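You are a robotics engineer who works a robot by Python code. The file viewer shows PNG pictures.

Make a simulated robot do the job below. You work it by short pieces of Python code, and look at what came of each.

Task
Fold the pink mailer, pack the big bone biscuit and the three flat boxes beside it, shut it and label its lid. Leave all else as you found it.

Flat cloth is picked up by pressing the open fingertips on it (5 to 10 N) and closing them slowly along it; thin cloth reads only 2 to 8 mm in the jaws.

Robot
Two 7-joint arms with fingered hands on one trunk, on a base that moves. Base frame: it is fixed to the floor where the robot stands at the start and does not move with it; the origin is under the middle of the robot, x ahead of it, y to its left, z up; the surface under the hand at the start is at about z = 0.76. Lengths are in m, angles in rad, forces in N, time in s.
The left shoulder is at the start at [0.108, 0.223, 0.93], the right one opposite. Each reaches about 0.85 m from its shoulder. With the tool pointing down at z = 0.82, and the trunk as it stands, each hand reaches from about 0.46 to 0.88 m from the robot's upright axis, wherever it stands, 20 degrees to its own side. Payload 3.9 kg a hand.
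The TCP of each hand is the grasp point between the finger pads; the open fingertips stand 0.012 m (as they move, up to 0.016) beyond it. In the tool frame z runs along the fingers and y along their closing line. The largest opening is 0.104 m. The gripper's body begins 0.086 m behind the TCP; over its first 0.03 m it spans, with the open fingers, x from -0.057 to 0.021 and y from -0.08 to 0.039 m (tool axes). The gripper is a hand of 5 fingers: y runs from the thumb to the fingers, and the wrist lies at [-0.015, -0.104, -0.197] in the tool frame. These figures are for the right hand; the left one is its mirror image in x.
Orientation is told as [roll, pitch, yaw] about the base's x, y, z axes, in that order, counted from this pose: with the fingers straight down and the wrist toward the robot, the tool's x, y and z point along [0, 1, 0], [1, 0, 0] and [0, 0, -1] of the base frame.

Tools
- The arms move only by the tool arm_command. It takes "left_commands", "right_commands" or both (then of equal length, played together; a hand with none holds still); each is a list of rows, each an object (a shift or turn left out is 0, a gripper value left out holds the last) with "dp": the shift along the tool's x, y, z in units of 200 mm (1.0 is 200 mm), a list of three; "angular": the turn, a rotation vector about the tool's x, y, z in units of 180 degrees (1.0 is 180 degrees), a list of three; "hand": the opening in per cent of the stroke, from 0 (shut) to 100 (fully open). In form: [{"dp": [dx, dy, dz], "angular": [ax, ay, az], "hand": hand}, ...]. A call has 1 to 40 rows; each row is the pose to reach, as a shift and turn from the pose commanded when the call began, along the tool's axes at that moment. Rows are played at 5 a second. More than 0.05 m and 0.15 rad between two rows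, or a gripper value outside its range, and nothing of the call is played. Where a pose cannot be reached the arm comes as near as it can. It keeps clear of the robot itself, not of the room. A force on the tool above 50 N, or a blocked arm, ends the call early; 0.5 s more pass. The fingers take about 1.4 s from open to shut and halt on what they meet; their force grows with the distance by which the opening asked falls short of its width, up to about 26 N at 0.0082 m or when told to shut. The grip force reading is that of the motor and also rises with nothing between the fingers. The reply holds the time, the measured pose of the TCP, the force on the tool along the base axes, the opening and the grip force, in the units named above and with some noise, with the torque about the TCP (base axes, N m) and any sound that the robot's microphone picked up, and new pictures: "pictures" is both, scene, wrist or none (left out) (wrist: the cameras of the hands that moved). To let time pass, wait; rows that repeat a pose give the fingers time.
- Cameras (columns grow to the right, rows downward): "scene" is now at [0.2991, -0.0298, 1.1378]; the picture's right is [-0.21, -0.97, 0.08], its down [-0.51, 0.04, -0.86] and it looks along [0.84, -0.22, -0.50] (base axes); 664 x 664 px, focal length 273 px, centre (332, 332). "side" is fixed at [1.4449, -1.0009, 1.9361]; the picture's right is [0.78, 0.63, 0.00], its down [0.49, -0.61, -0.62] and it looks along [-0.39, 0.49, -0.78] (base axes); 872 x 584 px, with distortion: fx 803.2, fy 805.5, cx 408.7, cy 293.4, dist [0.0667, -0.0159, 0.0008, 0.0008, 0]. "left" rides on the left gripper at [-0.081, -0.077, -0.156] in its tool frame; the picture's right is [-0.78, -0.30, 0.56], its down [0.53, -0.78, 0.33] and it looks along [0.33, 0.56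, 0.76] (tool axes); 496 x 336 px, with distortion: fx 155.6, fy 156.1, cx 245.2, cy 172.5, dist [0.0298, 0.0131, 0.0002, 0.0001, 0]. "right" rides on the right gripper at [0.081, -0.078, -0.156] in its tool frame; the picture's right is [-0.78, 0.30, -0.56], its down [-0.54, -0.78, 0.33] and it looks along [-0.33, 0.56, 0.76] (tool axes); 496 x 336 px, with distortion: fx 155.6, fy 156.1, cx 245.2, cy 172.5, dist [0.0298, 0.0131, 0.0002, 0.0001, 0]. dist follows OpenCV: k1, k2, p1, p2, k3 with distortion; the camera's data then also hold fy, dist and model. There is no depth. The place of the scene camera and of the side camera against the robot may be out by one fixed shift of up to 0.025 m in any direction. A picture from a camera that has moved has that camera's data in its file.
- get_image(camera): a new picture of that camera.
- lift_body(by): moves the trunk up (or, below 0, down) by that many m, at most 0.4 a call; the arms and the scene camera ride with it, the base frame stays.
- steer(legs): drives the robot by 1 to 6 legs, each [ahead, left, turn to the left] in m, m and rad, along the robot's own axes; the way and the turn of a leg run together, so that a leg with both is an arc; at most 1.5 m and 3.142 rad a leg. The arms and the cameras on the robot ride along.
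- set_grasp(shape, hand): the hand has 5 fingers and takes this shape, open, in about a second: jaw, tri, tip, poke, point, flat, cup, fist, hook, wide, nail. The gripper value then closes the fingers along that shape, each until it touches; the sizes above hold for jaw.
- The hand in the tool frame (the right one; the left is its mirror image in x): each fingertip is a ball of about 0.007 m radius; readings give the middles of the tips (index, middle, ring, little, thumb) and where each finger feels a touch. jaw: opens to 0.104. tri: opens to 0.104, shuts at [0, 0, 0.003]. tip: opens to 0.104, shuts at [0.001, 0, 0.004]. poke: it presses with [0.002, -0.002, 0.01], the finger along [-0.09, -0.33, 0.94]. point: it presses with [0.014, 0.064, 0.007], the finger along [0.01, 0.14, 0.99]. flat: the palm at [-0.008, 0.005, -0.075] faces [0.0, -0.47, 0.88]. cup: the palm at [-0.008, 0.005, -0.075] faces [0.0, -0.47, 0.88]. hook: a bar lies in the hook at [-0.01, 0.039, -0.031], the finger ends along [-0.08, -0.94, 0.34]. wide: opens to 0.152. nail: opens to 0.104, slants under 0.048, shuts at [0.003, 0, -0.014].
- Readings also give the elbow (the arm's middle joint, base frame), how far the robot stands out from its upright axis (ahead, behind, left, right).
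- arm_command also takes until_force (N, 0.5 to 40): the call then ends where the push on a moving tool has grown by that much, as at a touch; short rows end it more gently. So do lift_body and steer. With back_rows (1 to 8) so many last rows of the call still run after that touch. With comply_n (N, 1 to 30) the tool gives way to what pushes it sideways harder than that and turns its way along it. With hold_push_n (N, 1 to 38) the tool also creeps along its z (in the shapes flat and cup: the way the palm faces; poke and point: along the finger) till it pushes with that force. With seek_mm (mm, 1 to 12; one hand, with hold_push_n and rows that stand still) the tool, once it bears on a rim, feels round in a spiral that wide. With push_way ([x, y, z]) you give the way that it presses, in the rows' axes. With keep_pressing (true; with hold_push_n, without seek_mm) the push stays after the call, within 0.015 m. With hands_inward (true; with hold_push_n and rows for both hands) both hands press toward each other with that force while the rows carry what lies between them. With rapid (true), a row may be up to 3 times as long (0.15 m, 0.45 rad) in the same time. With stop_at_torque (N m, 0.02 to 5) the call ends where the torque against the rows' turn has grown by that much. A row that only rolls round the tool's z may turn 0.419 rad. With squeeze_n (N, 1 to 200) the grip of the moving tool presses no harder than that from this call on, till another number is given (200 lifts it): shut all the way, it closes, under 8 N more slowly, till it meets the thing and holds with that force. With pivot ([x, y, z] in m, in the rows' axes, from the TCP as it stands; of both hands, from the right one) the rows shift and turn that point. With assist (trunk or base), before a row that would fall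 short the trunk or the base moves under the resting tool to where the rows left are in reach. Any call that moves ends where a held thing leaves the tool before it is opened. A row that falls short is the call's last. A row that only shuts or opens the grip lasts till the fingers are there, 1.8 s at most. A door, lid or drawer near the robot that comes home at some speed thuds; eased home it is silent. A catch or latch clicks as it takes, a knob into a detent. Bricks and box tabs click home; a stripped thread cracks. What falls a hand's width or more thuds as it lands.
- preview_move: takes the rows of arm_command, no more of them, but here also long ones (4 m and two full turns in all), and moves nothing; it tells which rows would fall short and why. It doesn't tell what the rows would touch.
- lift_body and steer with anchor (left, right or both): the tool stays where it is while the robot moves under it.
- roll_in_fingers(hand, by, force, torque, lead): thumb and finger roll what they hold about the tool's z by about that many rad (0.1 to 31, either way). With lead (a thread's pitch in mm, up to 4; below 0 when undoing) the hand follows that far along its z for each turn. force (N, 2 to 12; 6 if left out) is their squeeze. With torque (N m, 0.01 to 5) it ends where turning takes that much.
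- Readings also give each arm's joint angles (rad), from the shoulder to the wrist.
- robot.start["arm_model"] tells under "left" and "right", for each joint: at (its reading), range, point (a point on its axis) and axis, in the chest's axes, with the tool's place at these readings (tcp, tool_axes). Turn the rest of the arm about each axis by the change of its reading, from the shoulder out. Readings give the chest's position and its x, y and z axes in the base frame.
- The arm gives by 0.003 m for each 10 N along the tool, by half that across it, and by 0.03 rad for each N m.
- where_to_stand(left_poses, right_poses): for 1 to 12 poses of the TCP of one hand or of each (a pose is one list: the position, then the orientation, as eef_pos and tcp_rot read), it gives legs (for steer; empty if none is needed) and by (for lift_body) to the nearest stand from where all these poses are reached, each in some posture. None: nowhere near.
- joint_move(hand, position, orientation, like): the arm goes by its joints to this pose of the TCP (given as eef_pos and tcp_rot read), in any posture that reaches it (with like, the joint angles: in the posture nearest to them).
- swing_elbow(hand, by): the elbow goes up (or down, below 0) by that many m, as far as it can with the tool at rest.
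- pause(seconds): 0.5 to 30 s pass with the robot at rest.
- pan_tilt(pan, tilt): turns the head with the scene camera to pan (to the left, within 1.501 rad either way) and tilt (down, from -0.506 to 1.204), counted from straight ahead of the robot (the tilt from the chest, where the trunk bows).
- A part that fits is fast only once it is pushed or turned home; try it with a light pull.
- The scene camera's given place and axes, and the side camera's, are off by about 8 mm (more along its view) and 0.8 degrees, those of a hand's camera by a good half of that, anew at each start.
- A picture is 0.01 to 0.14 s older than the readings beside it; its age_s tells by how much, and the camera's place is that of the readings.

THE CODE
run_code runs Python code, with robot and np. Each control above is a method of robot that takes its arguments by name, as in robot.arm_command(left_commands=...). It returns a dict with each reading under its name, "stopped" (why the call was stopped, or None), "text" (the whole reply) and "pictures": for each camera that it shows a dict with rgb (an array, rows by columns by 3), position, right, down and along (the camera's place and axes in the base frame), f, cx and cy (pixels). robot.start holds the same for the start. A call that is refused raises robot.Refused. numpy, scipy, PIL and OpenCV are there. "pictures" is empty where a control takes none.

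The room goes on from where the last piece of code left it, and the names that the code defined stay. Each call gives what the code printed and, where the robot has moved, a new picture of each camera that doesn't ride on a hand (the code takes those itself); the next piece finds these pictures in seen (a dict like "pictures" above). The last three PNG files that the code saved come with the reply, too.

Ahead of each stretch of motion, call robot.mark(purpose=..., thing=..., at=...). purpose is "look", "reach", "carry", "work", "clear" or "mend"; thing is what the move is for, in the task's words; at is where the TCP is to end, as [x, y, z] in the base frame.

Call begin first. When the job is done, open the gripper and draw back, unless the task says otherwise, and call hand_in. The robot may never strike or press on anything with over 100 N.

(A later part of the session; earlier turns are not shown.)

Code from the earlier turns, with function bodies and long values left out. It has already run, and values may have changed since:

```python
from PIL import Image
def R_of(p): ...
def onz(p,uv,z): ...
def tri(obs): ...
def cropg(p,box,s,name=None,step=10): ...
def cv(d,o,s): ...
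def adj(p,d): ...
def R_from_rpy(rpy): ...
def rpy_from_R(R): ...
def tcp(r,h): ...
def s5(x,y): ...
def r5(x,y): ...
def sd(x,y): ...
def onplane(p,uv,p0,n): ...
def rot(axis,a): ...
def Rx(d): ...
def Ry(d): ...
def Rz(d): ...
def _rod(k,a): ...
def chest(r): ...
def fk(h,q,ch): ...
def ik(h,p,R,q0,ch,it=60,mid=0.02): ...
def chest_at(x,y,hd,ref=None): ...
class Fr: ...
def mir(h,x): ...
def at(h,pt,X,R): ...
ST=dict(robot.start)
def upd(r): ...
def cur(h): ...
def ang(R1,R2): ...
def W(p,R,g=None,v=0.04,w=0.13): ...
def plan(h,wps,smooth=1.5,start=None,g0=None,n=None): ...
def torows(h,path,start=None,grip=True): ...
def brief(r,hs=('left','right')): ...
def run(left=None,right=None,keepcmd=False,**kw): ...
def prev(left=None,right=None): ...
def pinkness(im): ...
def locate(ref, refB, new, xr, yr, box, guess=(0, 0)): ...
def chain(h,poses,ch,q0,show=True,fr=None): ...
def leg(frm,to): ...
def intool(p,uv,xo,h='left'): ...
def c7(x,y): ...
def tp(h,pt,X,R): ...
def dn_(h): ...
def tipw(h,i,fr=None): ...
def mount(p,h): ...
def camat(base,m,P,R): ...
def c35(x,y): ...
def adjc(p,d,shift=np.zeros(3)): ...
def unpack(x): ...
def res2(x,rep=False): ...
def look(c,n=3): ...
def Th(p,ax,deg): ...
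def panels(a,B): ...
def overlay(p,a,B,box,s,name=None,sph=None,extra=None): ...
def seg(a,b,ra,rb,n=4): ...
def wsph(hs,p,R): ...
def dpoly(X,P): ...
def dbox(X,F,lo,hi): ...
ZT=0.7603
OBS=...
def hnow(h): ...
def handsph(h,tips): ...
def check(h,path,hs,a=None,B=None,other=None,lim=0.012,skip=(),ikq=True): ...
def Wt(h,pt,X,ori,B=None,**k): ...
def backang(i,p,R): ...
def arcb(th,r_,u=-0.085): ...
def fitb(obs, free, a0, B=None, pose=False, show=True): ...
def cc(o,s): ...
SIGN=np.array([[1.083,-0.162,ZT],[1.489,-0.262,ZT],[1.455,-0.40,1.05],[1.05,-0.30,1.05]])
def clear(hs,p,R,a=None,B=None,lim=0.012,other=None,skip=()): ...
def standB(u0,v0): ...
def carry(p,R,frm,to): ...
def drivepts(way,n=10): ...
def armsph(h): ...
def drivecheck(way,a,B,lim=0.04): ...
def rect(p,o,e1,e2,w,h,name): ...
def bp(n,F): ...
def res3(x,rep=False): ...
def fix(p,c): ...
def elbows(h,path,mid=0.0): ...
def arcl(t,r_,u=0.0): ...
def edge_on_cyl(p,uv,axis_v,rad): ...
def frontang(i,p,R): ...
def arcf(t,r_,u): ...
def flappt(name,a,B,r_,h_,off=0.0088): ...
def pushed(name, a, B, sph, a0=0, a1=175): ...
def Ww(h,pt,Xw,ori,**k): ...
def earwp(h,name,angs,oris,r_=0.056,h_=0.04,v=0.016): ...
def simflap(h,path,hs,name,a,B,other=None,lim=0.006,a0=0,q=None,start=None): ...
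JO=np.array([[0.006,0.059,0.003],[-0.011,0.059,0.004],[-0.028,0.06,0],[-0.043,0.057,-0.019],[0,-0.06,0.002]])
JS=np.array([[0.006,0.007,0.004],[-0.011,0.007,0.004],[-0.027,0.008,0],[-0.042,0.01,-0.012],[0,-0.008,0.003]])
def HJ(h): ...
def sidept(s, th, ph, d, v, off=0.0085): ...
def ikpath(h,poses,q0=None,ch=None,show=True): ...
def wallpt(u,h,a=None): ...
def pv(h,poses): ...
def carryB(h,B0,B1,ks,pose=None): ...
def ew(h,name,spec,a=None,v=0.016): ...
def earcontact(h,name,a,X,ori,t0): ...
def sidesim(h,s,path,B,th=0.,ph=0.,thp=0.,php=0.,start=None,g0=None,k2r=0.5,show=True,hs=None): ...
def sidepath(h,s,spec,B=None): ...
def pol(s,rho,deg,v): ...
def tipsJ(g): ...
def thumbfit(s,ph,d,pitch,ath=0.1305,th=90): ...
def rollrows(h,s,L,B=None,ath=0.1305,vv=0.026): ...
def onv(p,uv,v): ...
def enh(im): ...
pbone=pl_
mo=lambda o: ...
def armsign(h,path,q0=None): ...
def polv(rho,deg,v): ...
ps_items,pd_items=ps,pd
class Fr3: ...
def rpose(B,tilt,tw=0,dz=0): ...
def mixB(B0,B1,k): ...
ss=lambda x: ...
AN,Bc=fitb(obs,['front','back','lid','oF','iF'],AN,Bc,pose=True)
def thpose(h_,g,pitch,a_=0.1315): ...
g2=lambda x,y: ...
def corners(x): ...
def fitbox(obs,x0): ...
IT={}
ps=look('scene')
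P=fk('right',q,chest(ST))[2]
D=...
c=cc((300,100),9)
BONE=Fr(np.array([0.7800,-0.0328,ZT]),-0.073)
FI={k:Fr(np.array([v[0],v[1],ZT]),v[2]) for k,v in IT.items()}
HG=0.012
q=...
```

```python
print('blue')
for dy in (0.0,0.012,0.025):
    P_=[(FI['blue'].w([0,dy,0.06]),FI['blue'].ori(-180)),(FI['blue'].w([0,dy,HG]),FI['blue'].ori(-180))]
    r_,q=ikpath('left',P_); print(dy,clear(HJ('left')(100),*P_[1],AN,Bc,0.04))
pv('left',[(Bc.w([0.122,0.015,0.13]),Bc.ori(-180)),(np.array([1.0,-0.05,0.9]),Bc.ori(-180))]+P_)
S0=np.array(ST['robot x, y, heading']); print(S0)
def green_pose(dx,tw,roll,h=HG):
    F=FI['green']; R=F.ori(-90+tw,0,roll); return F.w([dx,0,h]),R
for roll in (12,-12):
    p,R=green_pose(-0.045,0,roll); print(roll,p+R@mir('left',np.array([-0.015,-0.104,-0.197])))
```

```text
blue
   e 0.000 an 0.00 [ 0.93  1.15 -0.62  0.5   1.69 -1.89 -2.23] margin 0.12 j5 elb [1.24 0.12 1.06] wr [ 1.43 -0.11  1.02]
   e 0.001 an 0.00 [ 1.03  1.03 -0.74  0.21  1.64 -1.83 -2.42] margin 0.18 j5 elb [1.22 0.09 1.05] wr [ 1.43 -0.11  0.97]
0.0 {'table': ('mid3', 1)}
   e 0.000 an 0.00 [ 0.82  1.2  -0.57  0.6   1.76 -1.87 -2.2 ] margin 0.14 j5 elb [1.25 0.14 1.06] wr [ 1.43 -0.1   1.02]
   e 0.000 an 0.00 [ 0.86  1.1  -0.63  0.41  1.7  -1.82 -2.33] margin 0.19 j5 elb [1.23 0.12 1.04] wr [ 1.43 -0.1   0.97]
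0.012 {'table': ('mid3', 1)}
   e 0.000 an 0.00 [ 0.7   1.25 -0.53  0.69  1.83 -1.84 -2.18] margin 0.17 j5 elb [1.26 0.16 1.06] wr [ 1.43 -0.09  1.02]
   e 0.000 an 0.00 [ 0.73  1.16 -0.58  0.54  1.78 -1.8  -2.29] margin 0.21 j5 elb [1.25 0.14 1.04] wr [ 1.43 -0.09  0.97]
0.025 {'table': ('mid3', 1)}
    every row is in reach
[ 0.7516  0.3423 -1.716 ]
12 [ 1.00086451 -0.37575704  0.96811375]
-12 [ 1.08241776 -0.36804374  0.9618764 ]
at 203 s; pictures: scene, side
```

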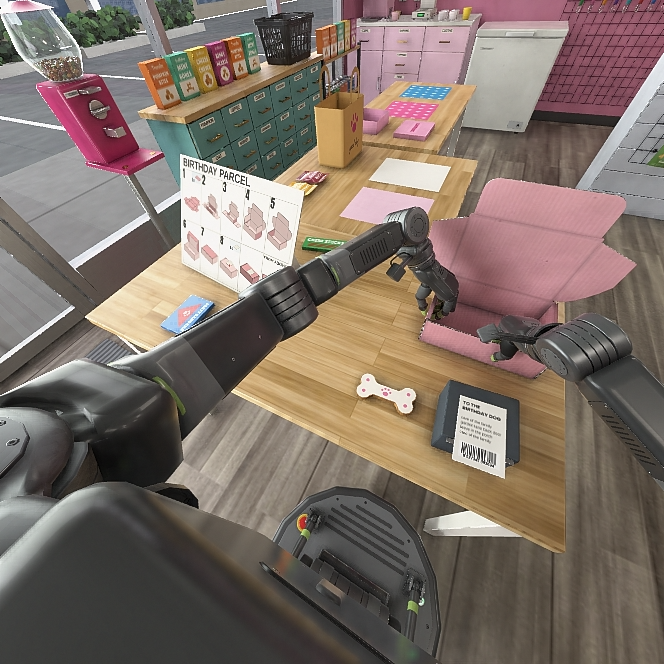

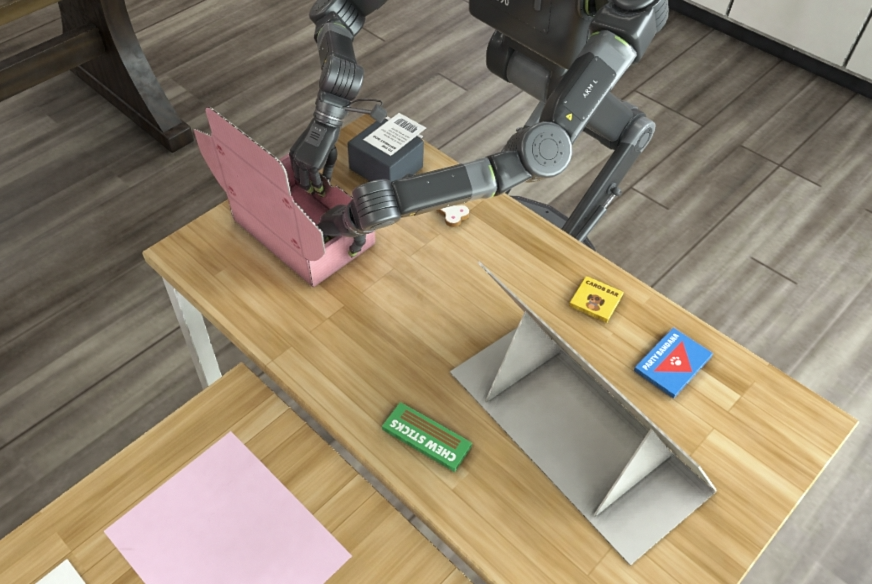

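```python
qn=np.array([1.0,0.4,-0.8,1.0,1.0,-1.2,0.3])
def tst(S,dx,tw,roll,ch=None):
    ch=ch or chest_at(*S,ref=ST); p,R=green_pose(dx,tw,roll)
    q,e,an,P=ik('left',p+[-0.1,0,0.03],R,qn,ch,120); q,e,an,P=ik('left',p,R,q,ch,120)
    arm=np.array(seg(P[3],P[5],0.055,0.045,12)); d=(dpoly(arm[:,:3],SIGN)-arm[:,3]).min()
    Sx=wsph(HJ('left')(70),p,R); dh=(dpoly(Sx[:,:3],SIGN)-Sx[:,3]).min()
    print(np.round(S,3),dx,tw,roll,'e %.3f'%e,np.round(q,2),'elb',np.round(P[3],2),'wr',np.round(P[5],3),'arm %d hand %d'%(d*1000,dh*1000),'leg %.3f tab %.3f'%(np.hypot(S[0]-0.48,S[1]-0.097),dbox(np.array([[S[0],S[1],0.75]]),*OBS['table'])[0]))
for S in ([0.7516,0.3423,-1.716],[0.7516,0.3423,-1.9],[0.7516,0.3423,-2.0],[0.7516,0.3423,-2.15],[0.7516,0.3423,-2.3]):
    for dx,tw,roll in ((-0.045,0,12),(-0.045,8,12),(-0.05,10,15)):
        tst(S,dx,tw,roll)
p,R=green_pose(-0.045,0,12)
print(robot.where_to_stand(left_poses=[list(p)+list(rpy_from_R(R))])['text'])
```

```text
[ 0.752  0.342 -1.716] -0.045 0 12 e 0.062 [ 1.33  0.23 -1.76  0.05  1.48 -0.64  0.2 ] elb [ 0.98 -0.03  1.04] wr [ 1.008 -0.318  0.947] arm 9 hand 60 leg 0.366 tab 0.245
[ 0.752  0.342 -1.716] -0.045 8 12 e 0.062 [ 1.33  0.2  -1.7   0.05  1.26 -0.7   0.44] elb [ 0.97 -0.03  1.04] wr [ 0.993 -0.319  0.95 ] arm 22 hand 71 leg 0.366 tab 0.245
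[ 0.752  0.342 -1.716] -0.05 10 15 e 0.062 [ 1.34  0.18 -1.63  0.05  1.07 -0.74  0.53] elb [ 0.96 -0.03  1.04] wr [ 0.974 -0.321  0.952] arm 39 hand 86 leg 0.366 tab 0.245
[ 0.752  0.342 -1.9  ] -0.045 0 12 e 0.018 [ 1.32  0.54 -1.53  0.3   1.17 -0.7   0.36] elb [ 1.01 -0.07  1.05] wr [ 1.001 -0.358  0.963] arm 6 hand 60 leg 0.366 tab 0.245
[ 0.752  0.342 -1.9  ] -0.045 8 12 e 0.022 [ 1.32  0.52 -1.51  0.3   1.03 -0.77  0.57] elb [ 1.   -0.07  1.05] wr [ 0.987 -0.359  0.963] arm 18 hand 71 leg 0.366 tab 0.245
[ 0.752  0.342 -1.9  ] -0.05 10 15 e 0.024 [ 1.31  0.49 -1.43  0.3   0.87 -0.84  0.63] elb [ 0.99 -0.07  1.05] wr [ 0.969 -0.36   0.962] arm 32 hand 86 leg 0.366 tab 0.245
[ 0.752  0.342 -2.   ] -0.045 0 12 e 0.000 [ 1.18  0.65 -0.82  0.39  0.64 -0.81  0.28] elb [ 1.01 -0.08  1.03] wr [ 1.001 -0.375  0.968] arm 4 hand 60 leg 0.366 tab 0.245
[ 0.752  0.342 -2.   ] -0.045 8 12 e 0.000 [ 1.24  0.57 -0.82  0.24  0.54 -0.81  0.42] elb [ 0.98 -0.09  1.04] wr [ 0.987 -0.381  0.968] arm 21 hand 71 leg 0.366 tab 0.245
[ 0.752  0.342 -2.   ] -0.05 10 15 e 0.003 [ 1.26  0.53 -0.88  0.22  0.48 -0.85  0.49] elb [ 0.97 -0.09  1.04] wr [ 0.969 -0.382  0.967] arm 37 hand 86 leg 0.366 tab 0.245
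[ 0.752  0.342 -2.15 ] -0.045 0 12 e 0.000 [ 0.93  0.95 -0.74  0.73  0.69 -0.9   0.44] elb [ 1.05 -0.08  1.02] wr [ 1.001 -0.375  0.968] arm -11 hand 60 leg 0.366 tab 0.245
[ 0.752  0.342 -2.15 ] -0.045 8 12 e 0.000 [ 0.97  0.91 -0.76  0.69  0.6  -0.96  0.59] elb [ 1.04 -0.09  1.02] wr [ 0.987 -0.381  0.968] arm 2 hand 71 leg 0.366 tab 0.245
[ 0.752  0.342 -2.15 ] -0.05 10 15 e 0.000 [ 1.02  0.87 -0.81  0.65  0.54 -1.    0.64] elb [ 1.02 -0.09  1.02] wr [ 0.969 -0.386  0.967] arm 16 hand 86 leg 0.366 tab 0.245
[ 0.752  0.342 -2.3  ] -0.045 0 12 e 0.000 [ 0.63  1.2  -0.63  0.91  0.82 -0.86  0.57] elb [ 1.07 -0.09  1.04] wr [ 1.001 -0.375  0.968] arm -18 hand 60 leg 0.366 tab 0.245
[ 0.752  0.342 -2.3  ] -0.045 8 12 e 0.000 [ 0.69  1.17 -0.65  0.88  0.73 -0.95  0.71] elb [ 1.06 -0.09  1.03] wr [ 0.987 -0.381  0.968] arm -6 hand 71 leg 0.366 tab 0.245
[ 0.752  0.342 -2.3  ] -0.05 10 15 e 0.000 [ 0.75  1.13 -0.7   0.86  0.65 -1.02  0.75] elb [ 1.04 -0.1   1.03] wr [ 0.969 -0.386  0.967] arm 5 hand 86 leg 0.366 tab 0.245
legs: [[0.075, 0.075, 0.0]]
by: -0.2
at 203 s; pictures: scene, side
```

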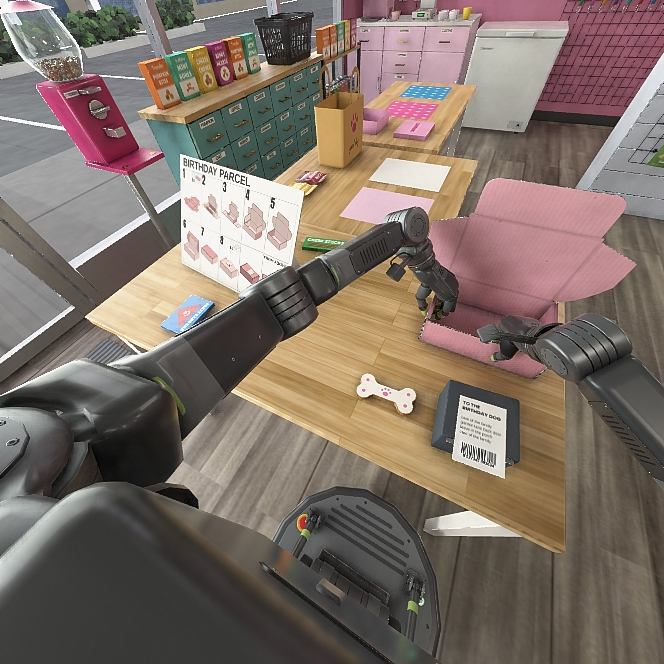

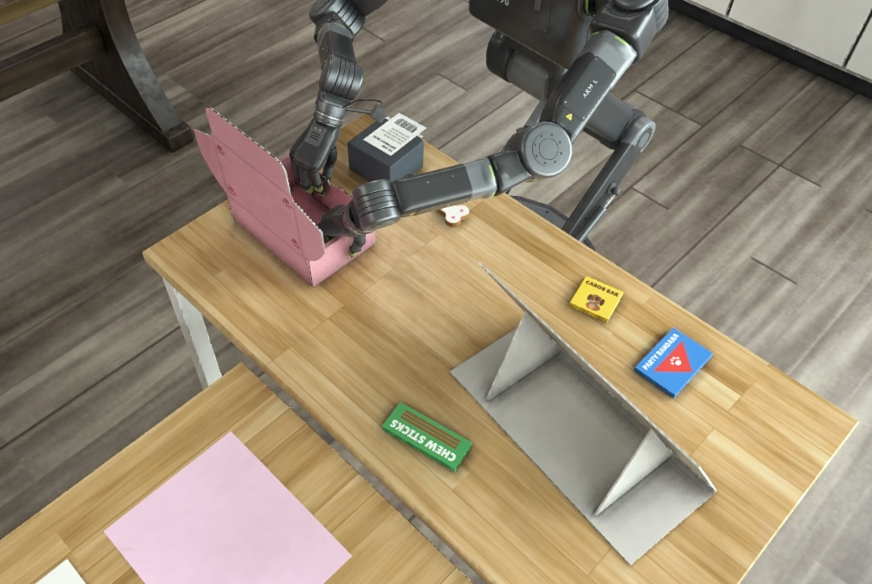

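```python
pL,RL=cur('left'); pR,RR=cur('right')
up=np.array([0,0,1.])
Lp=[(pL,RL,32.)]+plan('left',[W(pL+up*0.075,RL,v=0.035),W(pL+up*0.09+[0.04,0.03,0],RL,v=0.04)],start=(pL,RL),g0=32,smooth=1.0)
Rp=[(pR,RR,0.),(pR+up*0.003,RR,28.)]+plan('right',[W(pR+up*0.07,RR,v=0.035)],start=(pR+up*0.003,RR),g0=28,smooth=1.0)
check('left',Lp,HJ('left'),AN,Bc,lim=0.008); check('right',Rp,HJ('right'),AN,Bc,lim=0.008)
prev(left=Lp,right=Rp)
robot.mark(purpose='clear',thing='pink mailer',at=Lp[-1][0].tolist())
r=run(left=Lp,right=Rp,keepcmd=True)
print(r['left_fingertips'],r['right_fingertips'])
ps=look('scene'); pd=look('side'); pl=look('left'); pr=look('right')
overlay(ps,AN,Bc,(380,160,660,400),4,'a.png'); overlay(pd,AN,Bc,(170,90,430,310),4,'b.png')
Image.fromarray(np.vstack([pl['rgb'],pr['rgb']])).resize((992,1344),Image.BICUBIC).save('c.png')
```

```text
left 6 rows, end q [ 1.2   0.4  -0.91  1.16  1.5  -1.46 -0.95] elbow [ 1.04 -0.01  1.02]
    right 0 {'front': ('idx3', -3)}
    right 5 rows, end q [ 1.    0.52 -0.96  1.81  0.6  -1.42  0.77] elbow [0.34 0.13 0.97]
6 rows: every row is in reach
left fingertips at the last pose, as now bent (base frame): [[0.758, -0.22, 0.875], [0.755, -0.237, 0.875], [0.754, -0.253, 0.878], [0.75, -0.268, 0.89], [0.775, -0.228, 0.878]]
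right fingertips at the last pose, as now bent (base frame): [[0.59, -0.18, 0.858], [0.574, -0.18, 0.859], [0.557, -0.178, 0.862], [0.542, -0.179, 0.875], [0.583, -0.168, 0.86]]
t 207.0 stopped: None
  left [ 0.7696 -0.2274  0.8792] [2.000e-03 3.200e-02 3.034e+00] F [0.2, 0.2, -0.3] M [0.03, 0.02, 0.04] gap 0.0325 0.1 q [ 1.15  0.39 -0.81  1.2   1.43 -1.51 -0.94]
  right [ 0.585  -0.1772  0.8629] [ 0.004 -0.013 -1.487] F [-0.4, 0.0, -0.5] M [0.02, -0.01, 0.03] gap 0.0294 0.1 q [ 0.96  0.49 -0.92  1.81  0.57 -1.45  0.73]
  | left joints allow a turn about the tool's z of: [0.873, -2.269]
  | right joints allow a turn about the tool's z of: [2.443, -3.316]
  | heard: click, click, click, click
[[-0.0066, 0.024, 0.0041], [0.0117, 0.0232, 0.0036], [0.0283, 0.0243, 0.0004], [0.0433, 0.0271, -0.0124], [0.0005, -0.0232, 0.0031]] [[0.0061, 0.0222, 0.0038], [-0.011, 0.0209, 0.004], [-0.0279, 0.0215, -0.0004], [-0.0436, 0.0234, -0.0122], [-0.0006, -0.0216, 0.0031]]
at 207 s; pictures: scene, side, a.png, b.png, c.png
```

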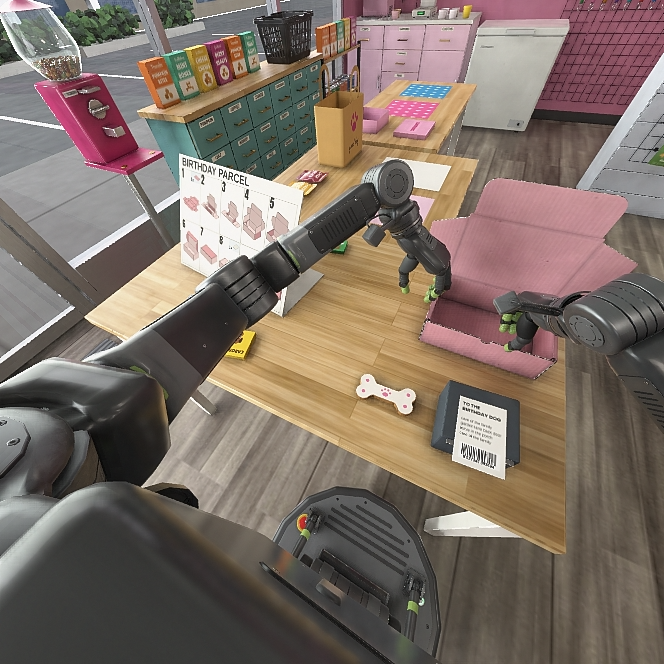

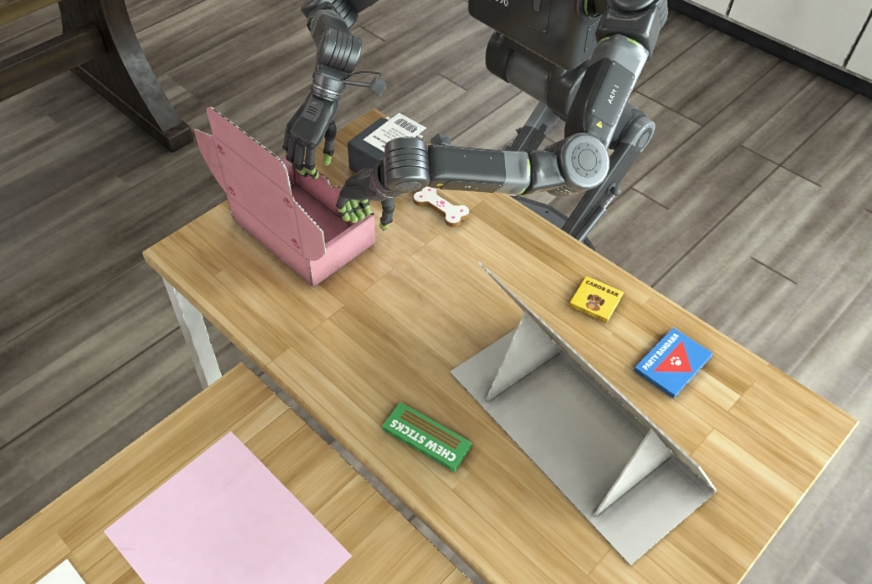

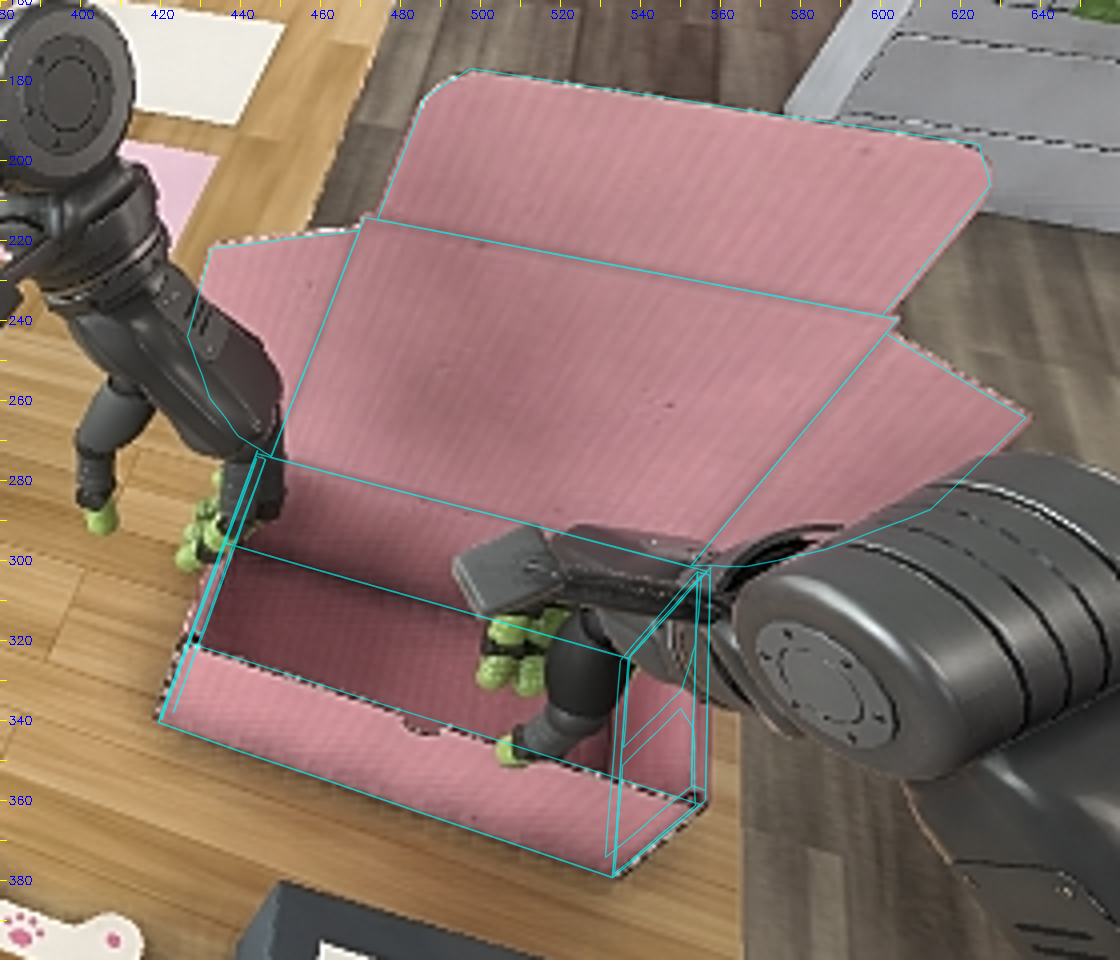

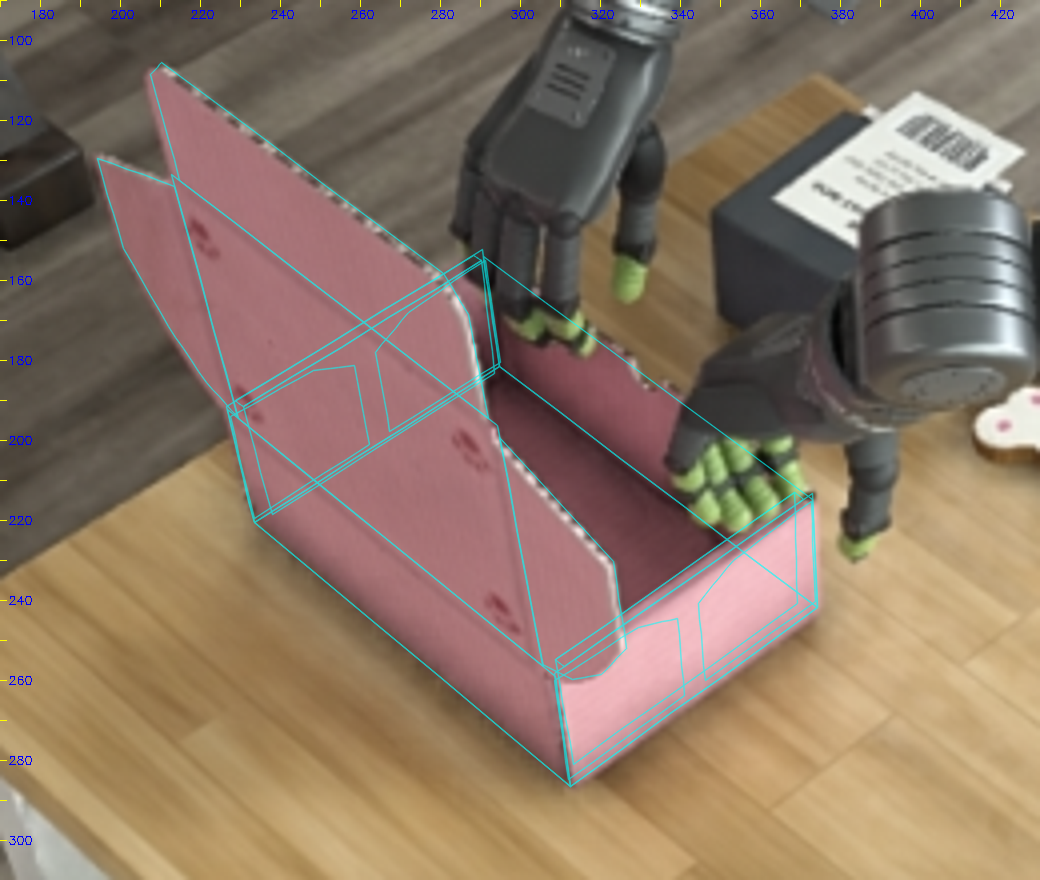

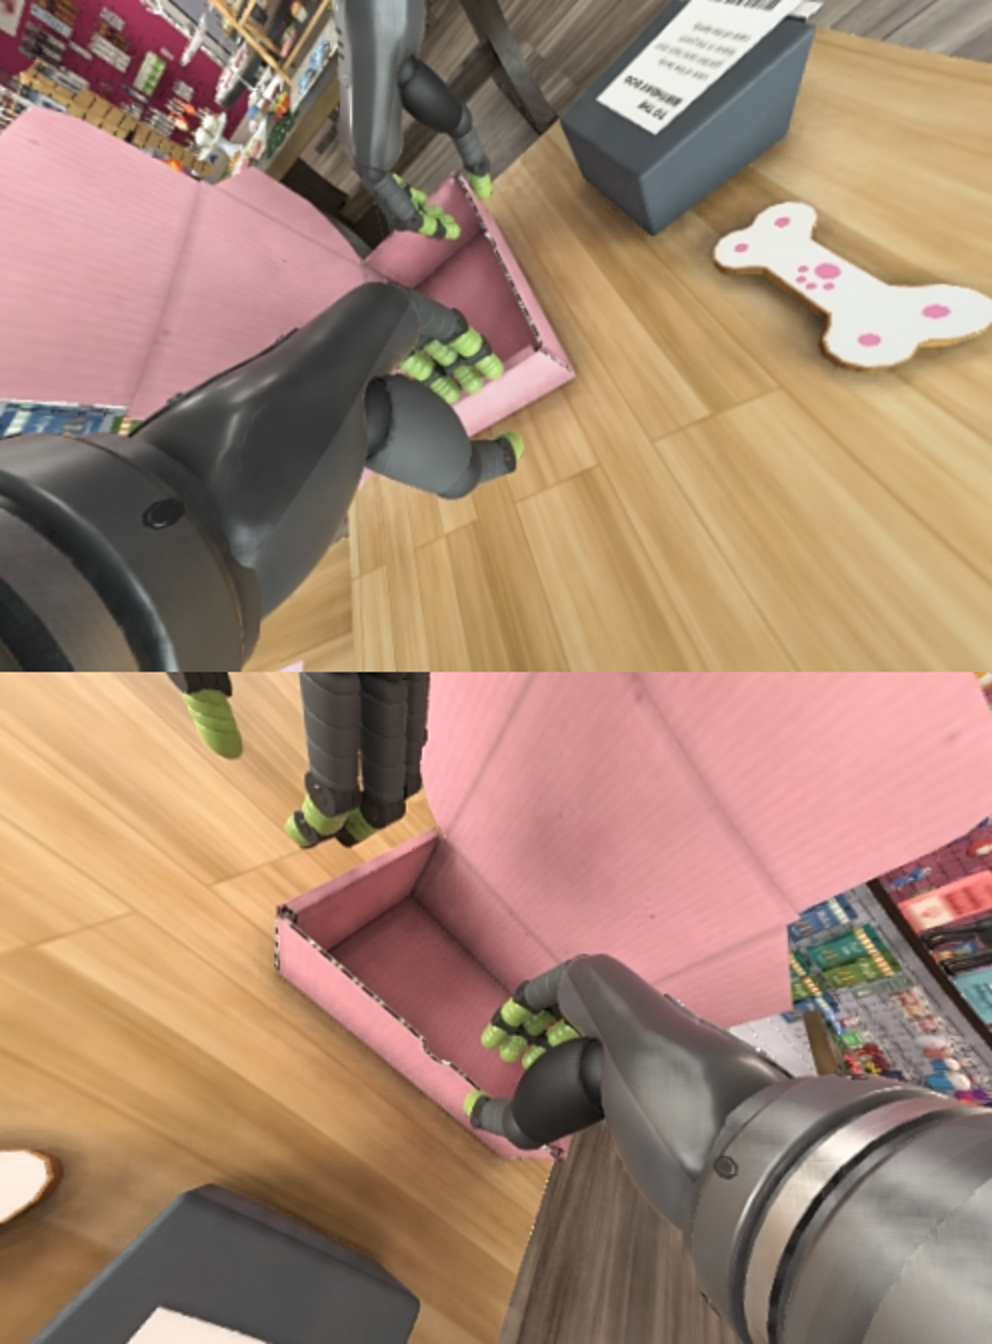

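```python
HG=0.012
Fb=FI['blue']; gB=(Fb.w([0,0.011,HG]),Fb.ori(-180))
gBo=(BONE.w([0.009,0,HG]),BONE.ori(-90))
Lp=plan('left',[W([0.90,-0.075,0.885],Fb.ori(-176),50,v=0.045),W([1.12,-0.03,0.865],Fb.ori(-176),85,v=0.046),W(gB[0]+[-0.03,0.004,0.045],gB[1],100,v=0.046),W(gB[0]+up*0.022,gB[1],v=0.03),W(*gB,v=0.02)],smooth=1.5)
pR,RR=cur('right')
Rp=plan('right',[W(pR+[0.03,0.003,0.005],RR,v=0.01),W([0.745,-0.085,0.865],gBo[1],45,v=0.035),W(gBo[0]+up*0.05,gBo[1],50,v=0.03),W(*gBo,v=0.018)],smooth=1.5,n=len(Lp))
oth=[wsph(HJ('left')(g),p,R) for p,R,g in Lp]
check('left',Lp,HJ('left'),AN,Bc,lim=0.012); check('right',Rp,HJ('right'),AN,Bc,other=oth,lim=0.02); armsign('left',Lp)
prev(left=Lp,right=Rp)
```

```text
left 16 {'table': ('mid3', 7)}
    left 17 {'table': ('mid3', 1)}
    left 18 rows, end q [ 0.84  1.13 -0.68  0.46  1.78 -1.8  -2.31] elbow [1.24 0.12 1.04]
    right 15 {'table': ('mid3', 18), 'bone': ('mid3', 7)}
    right 16 {'table': ('mid3', 5), 'bone': ('mid3', -3)}
    right 17 {'table': ('mid3', 1), 'bone': ('idx3', -3)}
    right 18 rows, end q [ 1.04  0.09 -1.6   1.86  0.33 -1.71  1.61] elbow [0.48 0.08 0.95]
arm-sign [121, 118, 122, 130, 146, 154, 160, 173, 188, 203, 207, 202, 196, 190, 184, 178, 171, 169]
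18 rows: every row is in reach
left fingertips at the last pose, as now bent (base frame): [[1.307, -0.068, 0.767], [1.306, -0.085, 0.767], [1.303, -0.101, 0.771], [1.299, -0.116, 0.784], [1.354, -0.078, 0.768]]
right fingertips at the last pose, as now bent (base frame): [[0.794, -0.054, 0.761], [0.777, -0.052, 0.761], [0.76, -0.052, 0.765], [0.745, -0.053, 0.777], [0.791, -0.01, 0.762]]
at 207 s; pictures: scene, side
```

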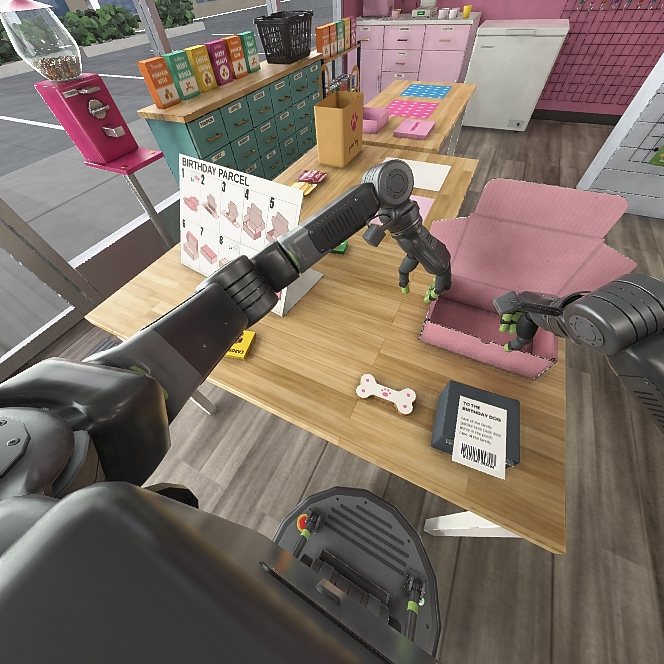

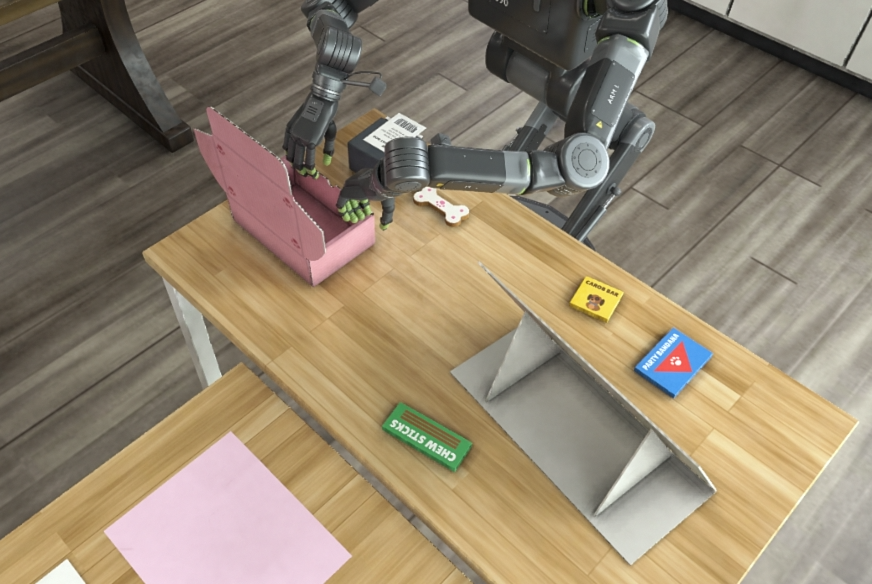

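```python
gBo=(BONE.w([0.011,0,HG]),BONE.ori(-90))
Lp=plan('left',[W([0.90,-0.075,0.885],Fb.ori(-176),50,v=0.045),W([1.12,-0.03,0.865],Fb.ori(-176),85,v=0.046),W(gB[0]+[-0.03,0.004,0.055],gB[1],100,v=0.046),W(gB[0]+up*0.035,gB[1],v=0.035)],smooth=1.5)
Rp=plan('right',[W(pR+[0.03,0.003,0.005],RR,v=0.01),W([0.745,-0.085,0.865],gBo[1],45,v=0.035),W(gBo[0]+up*0.055,gBo[1],50,v=0.03),W(gBo[0]+up*0.04,gBo[1],v=0.02)],smooth=1.5,n=len(Lp))
robot.mark(purpose='reach',thing='big bone biscuit and blue flat box',at=gBo[0].tolist())
r=run(left=Lp,right=Rp,keepcmd=True)
print(r['left_fingertips'],r['right_fingertips'],r['right_elbow'],r['left_elbow'])
pl=look('left'); pr=look('right')
bo=[BONE.w([[sx*0.0437,sy*0.013,0.012] for sx,sy in ((1,1),(1,-1),(-1,-1),(-1,1))])]
overlay(pl,None,Bc,(120,40,420,300),3.5,'a.png',extra=[corners(IT['blue'])[:4]])
overlay(pr,None,Bc,(80,40,380,300),3.5,'b.png',extra=bo)
```

```text
t 211.6 stopped: None
  left [ 1.3308 -0.0755  0.8043] [5.000e-03 2.000e-03 3.044e+00] F [-1.1, -0.3, 0.3] M [0.01, 0.01, 0.01] gap 0.098 0.0 q [ 0.77  1.19 -0.52  0.6   1.74 -1.85 -2.22]
  right [ 0.7923 -0.033   0.8065] [-0.006  0.016 -1.638] F [-0.5, -0.2, -0.7] M [-0.02, 0.05, 0.0] gap 0.0503 0.0 q [ 0.88  0.04 -1.36  1.9   0.21 -1.85  1.36]
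  | left joints allow a turn about the tool's z of: [0.873, -2.618]
  | right joints allow a turn about the tool's z of: [0.175, -4.363]
[[-0.0063, 0.0558, 0.0043], [0.0121, 0.059, 0.004], [0.0278, 0.0603, 0.0002], [0.0434, 0.0563, -0.0188], [0.0005, -0.0599, 0.0033]] [[0.0059, 0.0325, 0.0035], [-0.0118, 0.0326, 0.0041], [-0.0286, 0.0335, 0.0], [-0.0423, 0.0351, -0.0115], [0.0, -0.0345, 0.0028]] [0.4956, 0.1005, 0.9175] [1.2472, 0.1407, 1.0474]
at 212 s; pictures: scene, side, a.png, b.png
```

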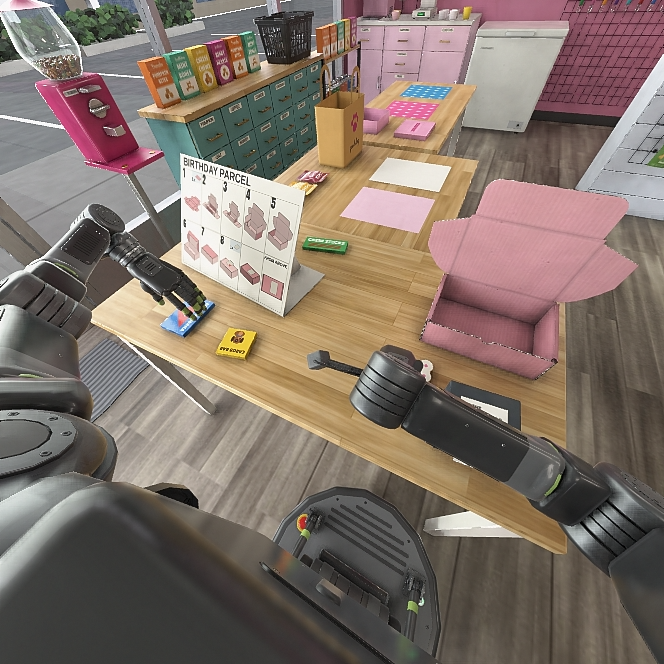

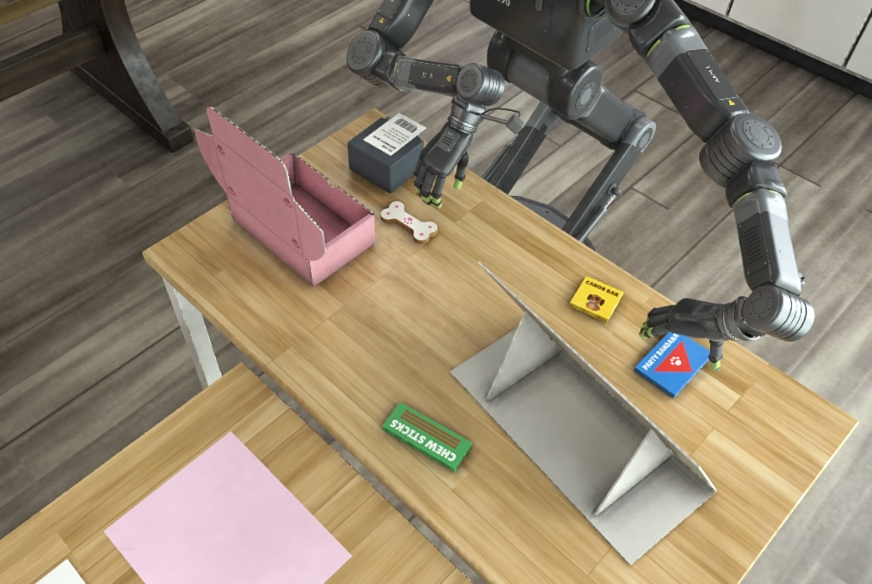

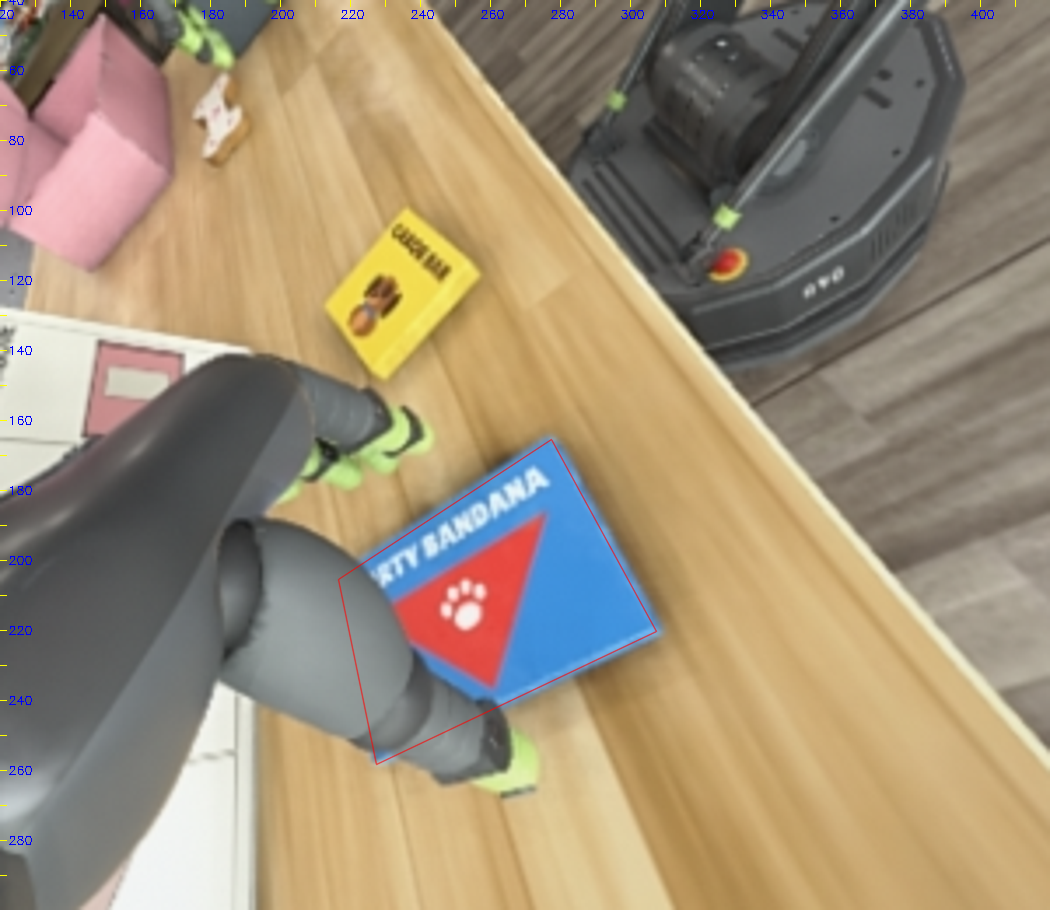

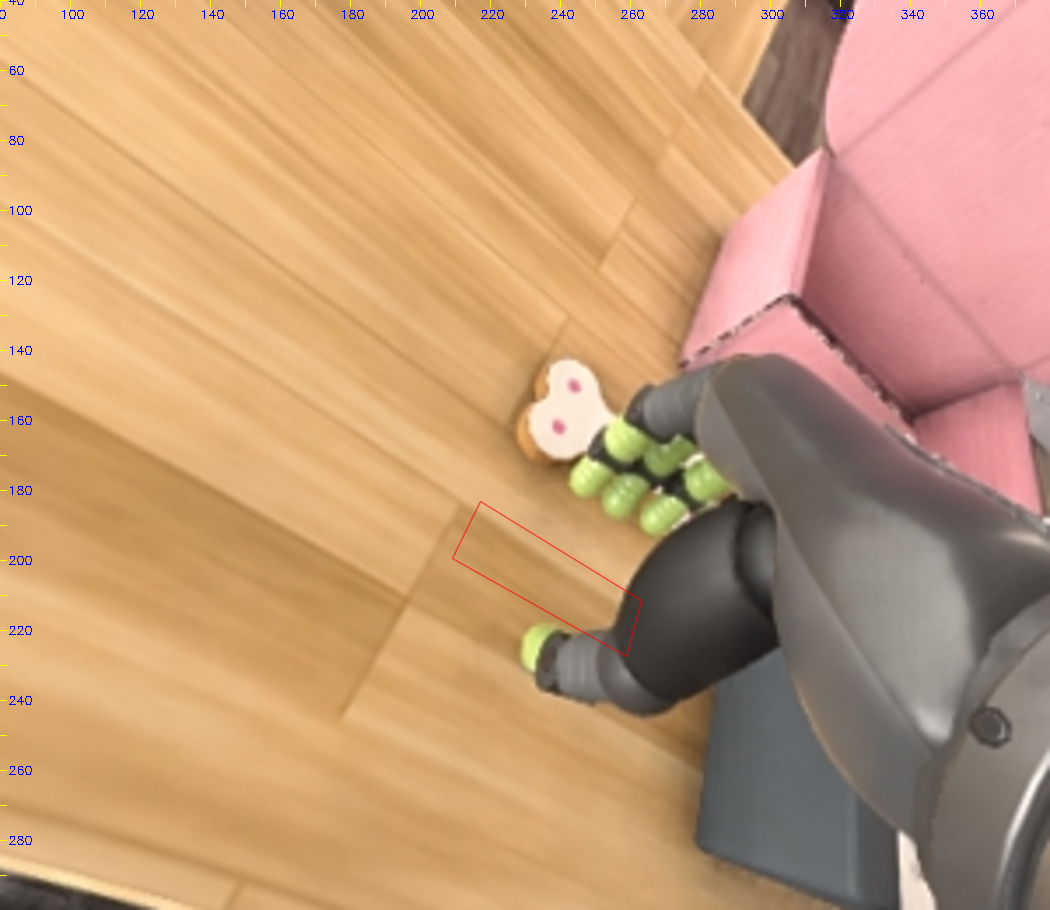

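```python
ps=look('scene'); pd=look('side')
cropg(pd,(370,190,450,255),12,'a.png',5)
cropg(pr,(215,130,295,195),12,'b.png',5)
ex=[corners(IT[k])[:4] for k in IT]+[SIGN]
overlay(pd,AN,Bc,(170,80,760,520),2,'c.png',extra=ex)
```

```text
at 214 s; pictures: a.png, b.png, c.png
```

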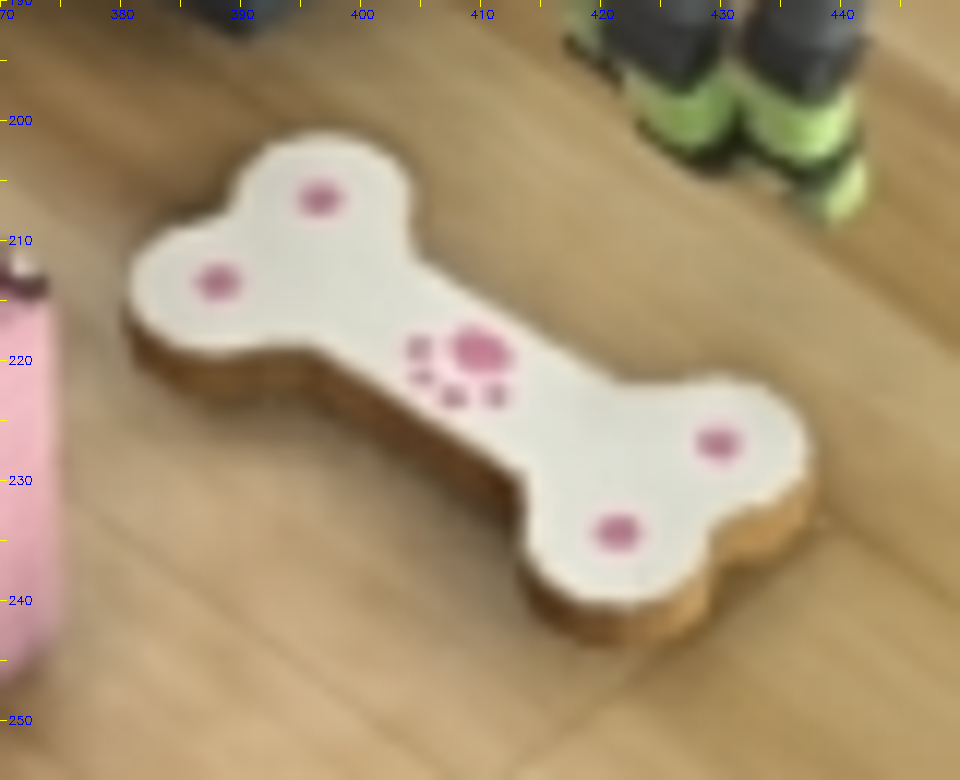

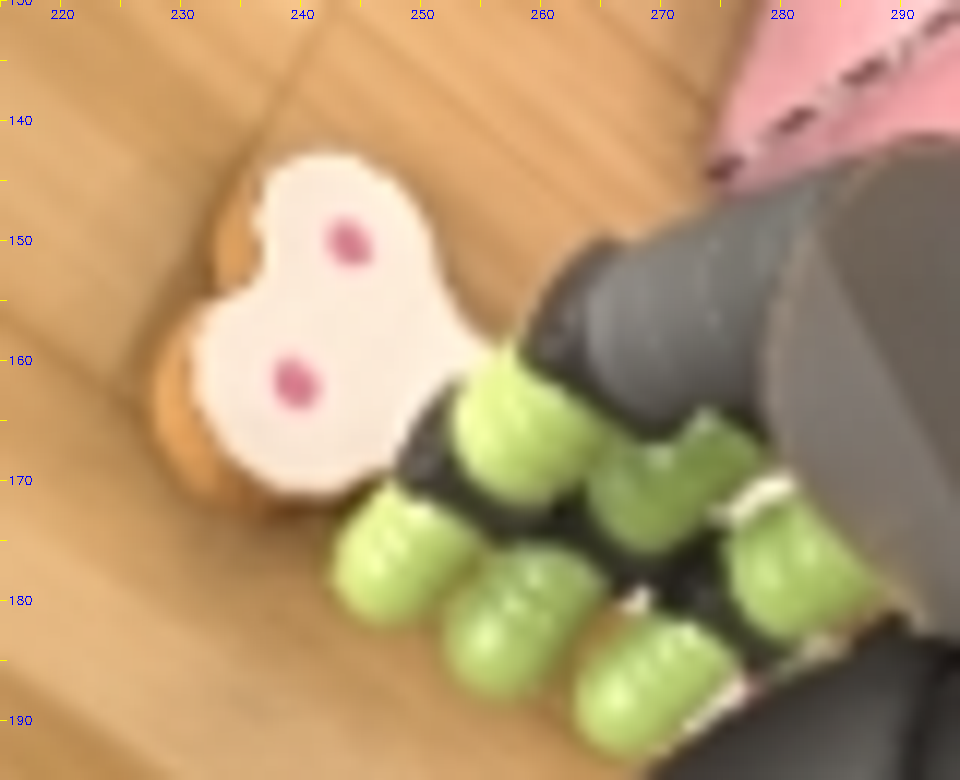

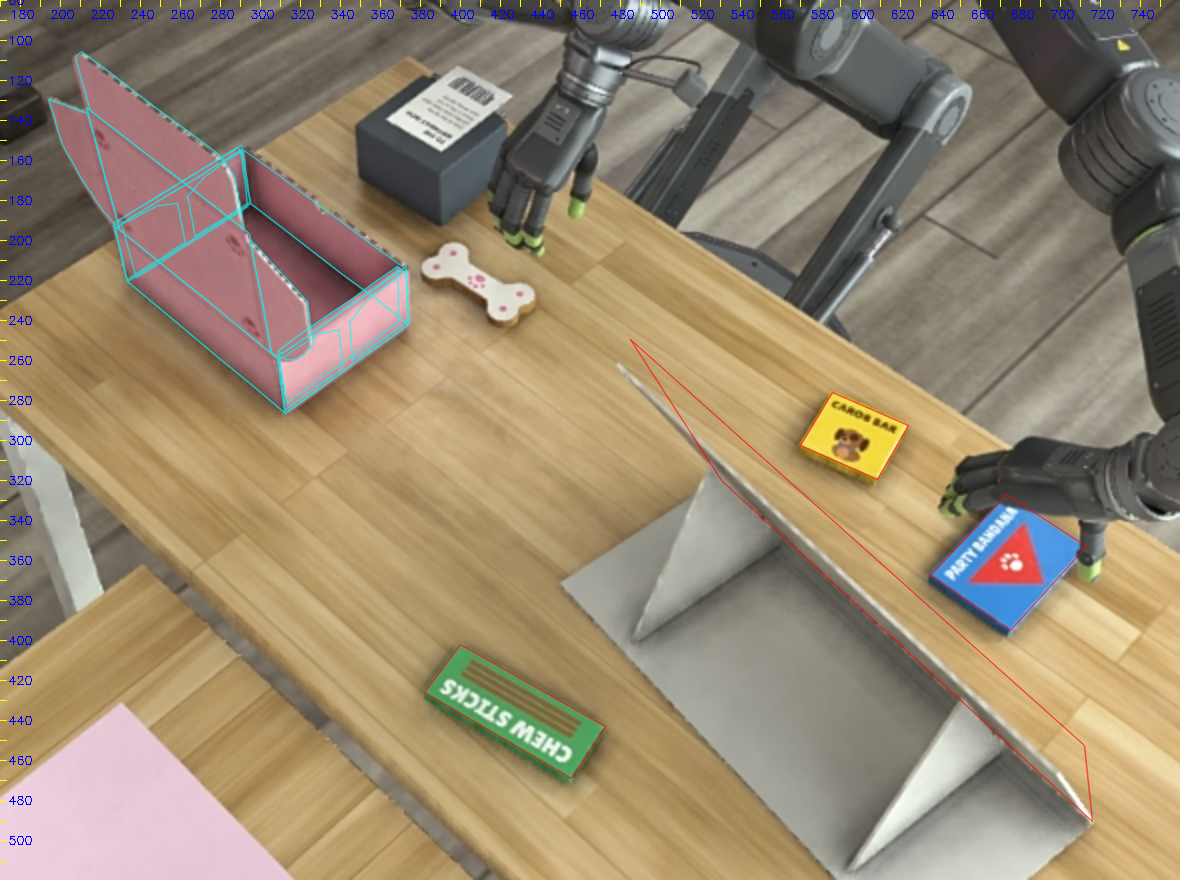

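```python
c=cc((370,190),12); c2=cc((215,130),12)
S_={'mp':c(320,198),'mm':c(218,283),'pp':c(718,443),'pm':c(618,533)}
X={k:onz(pd,uv,0.7723)[0] for k,uv in S_.items()}; print(X)
print(tri([(pd,S_['pm']),(pr,c2(349,244))]),tri([(pd,S_['pp']),(pr,c2(296,384))]), onz(pr,c2(349,244),0.7723),onz(pr,c2(296,384),0.7723))
old={k:onz(pd_items,D[k][2][1],0.7723)[0] for k in D}
print({k:np.round(X[k]-old[k],4) for k in X})
cropg(ps,(170,140,340,330),5.5,'a.png',10); cropg(pd,(440,250,560,340),8,'b.png',5)
```

```text
{'mp': array([ 0.71459215, -0.0972844 ,  0.7723    ]), 'mm': array([ 0.71378102, -0.12370629,  0.7723    ]), 'pp': array([ 0.80239101, -0.10037387,  0.7723    ]), 'pm': array([ 0.8018872 , -0.12688826,  0.7723    ])}
(array([ 0.80107207, -0.126698  ,  0.7722648 ]), [np.float64(0.0006979638166683853), np.float64(0.0006979638166685102)]) (array([ 0.8018365 , -0.10047499,  0.77262436]), [np.float64(0.0006469042965705913), np.float64(0.0006469042965705429)]) [[ 0.80033982 -0.12699163  0.7723    ]] [[ 0.80101788 -0.10097617  0.7723    ]]
{'mp': array([-0.0228, -0.0802,  0.    ]), 'mm': array([-0.0217, -0.0806,  0.    ]), 'pp': array([-0.0228, -0.0764,  0.    ]), 'pm': array([-0.0212, -0.0771,  0.    ])}
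at 214 s; pictures: a.png, b.png
```

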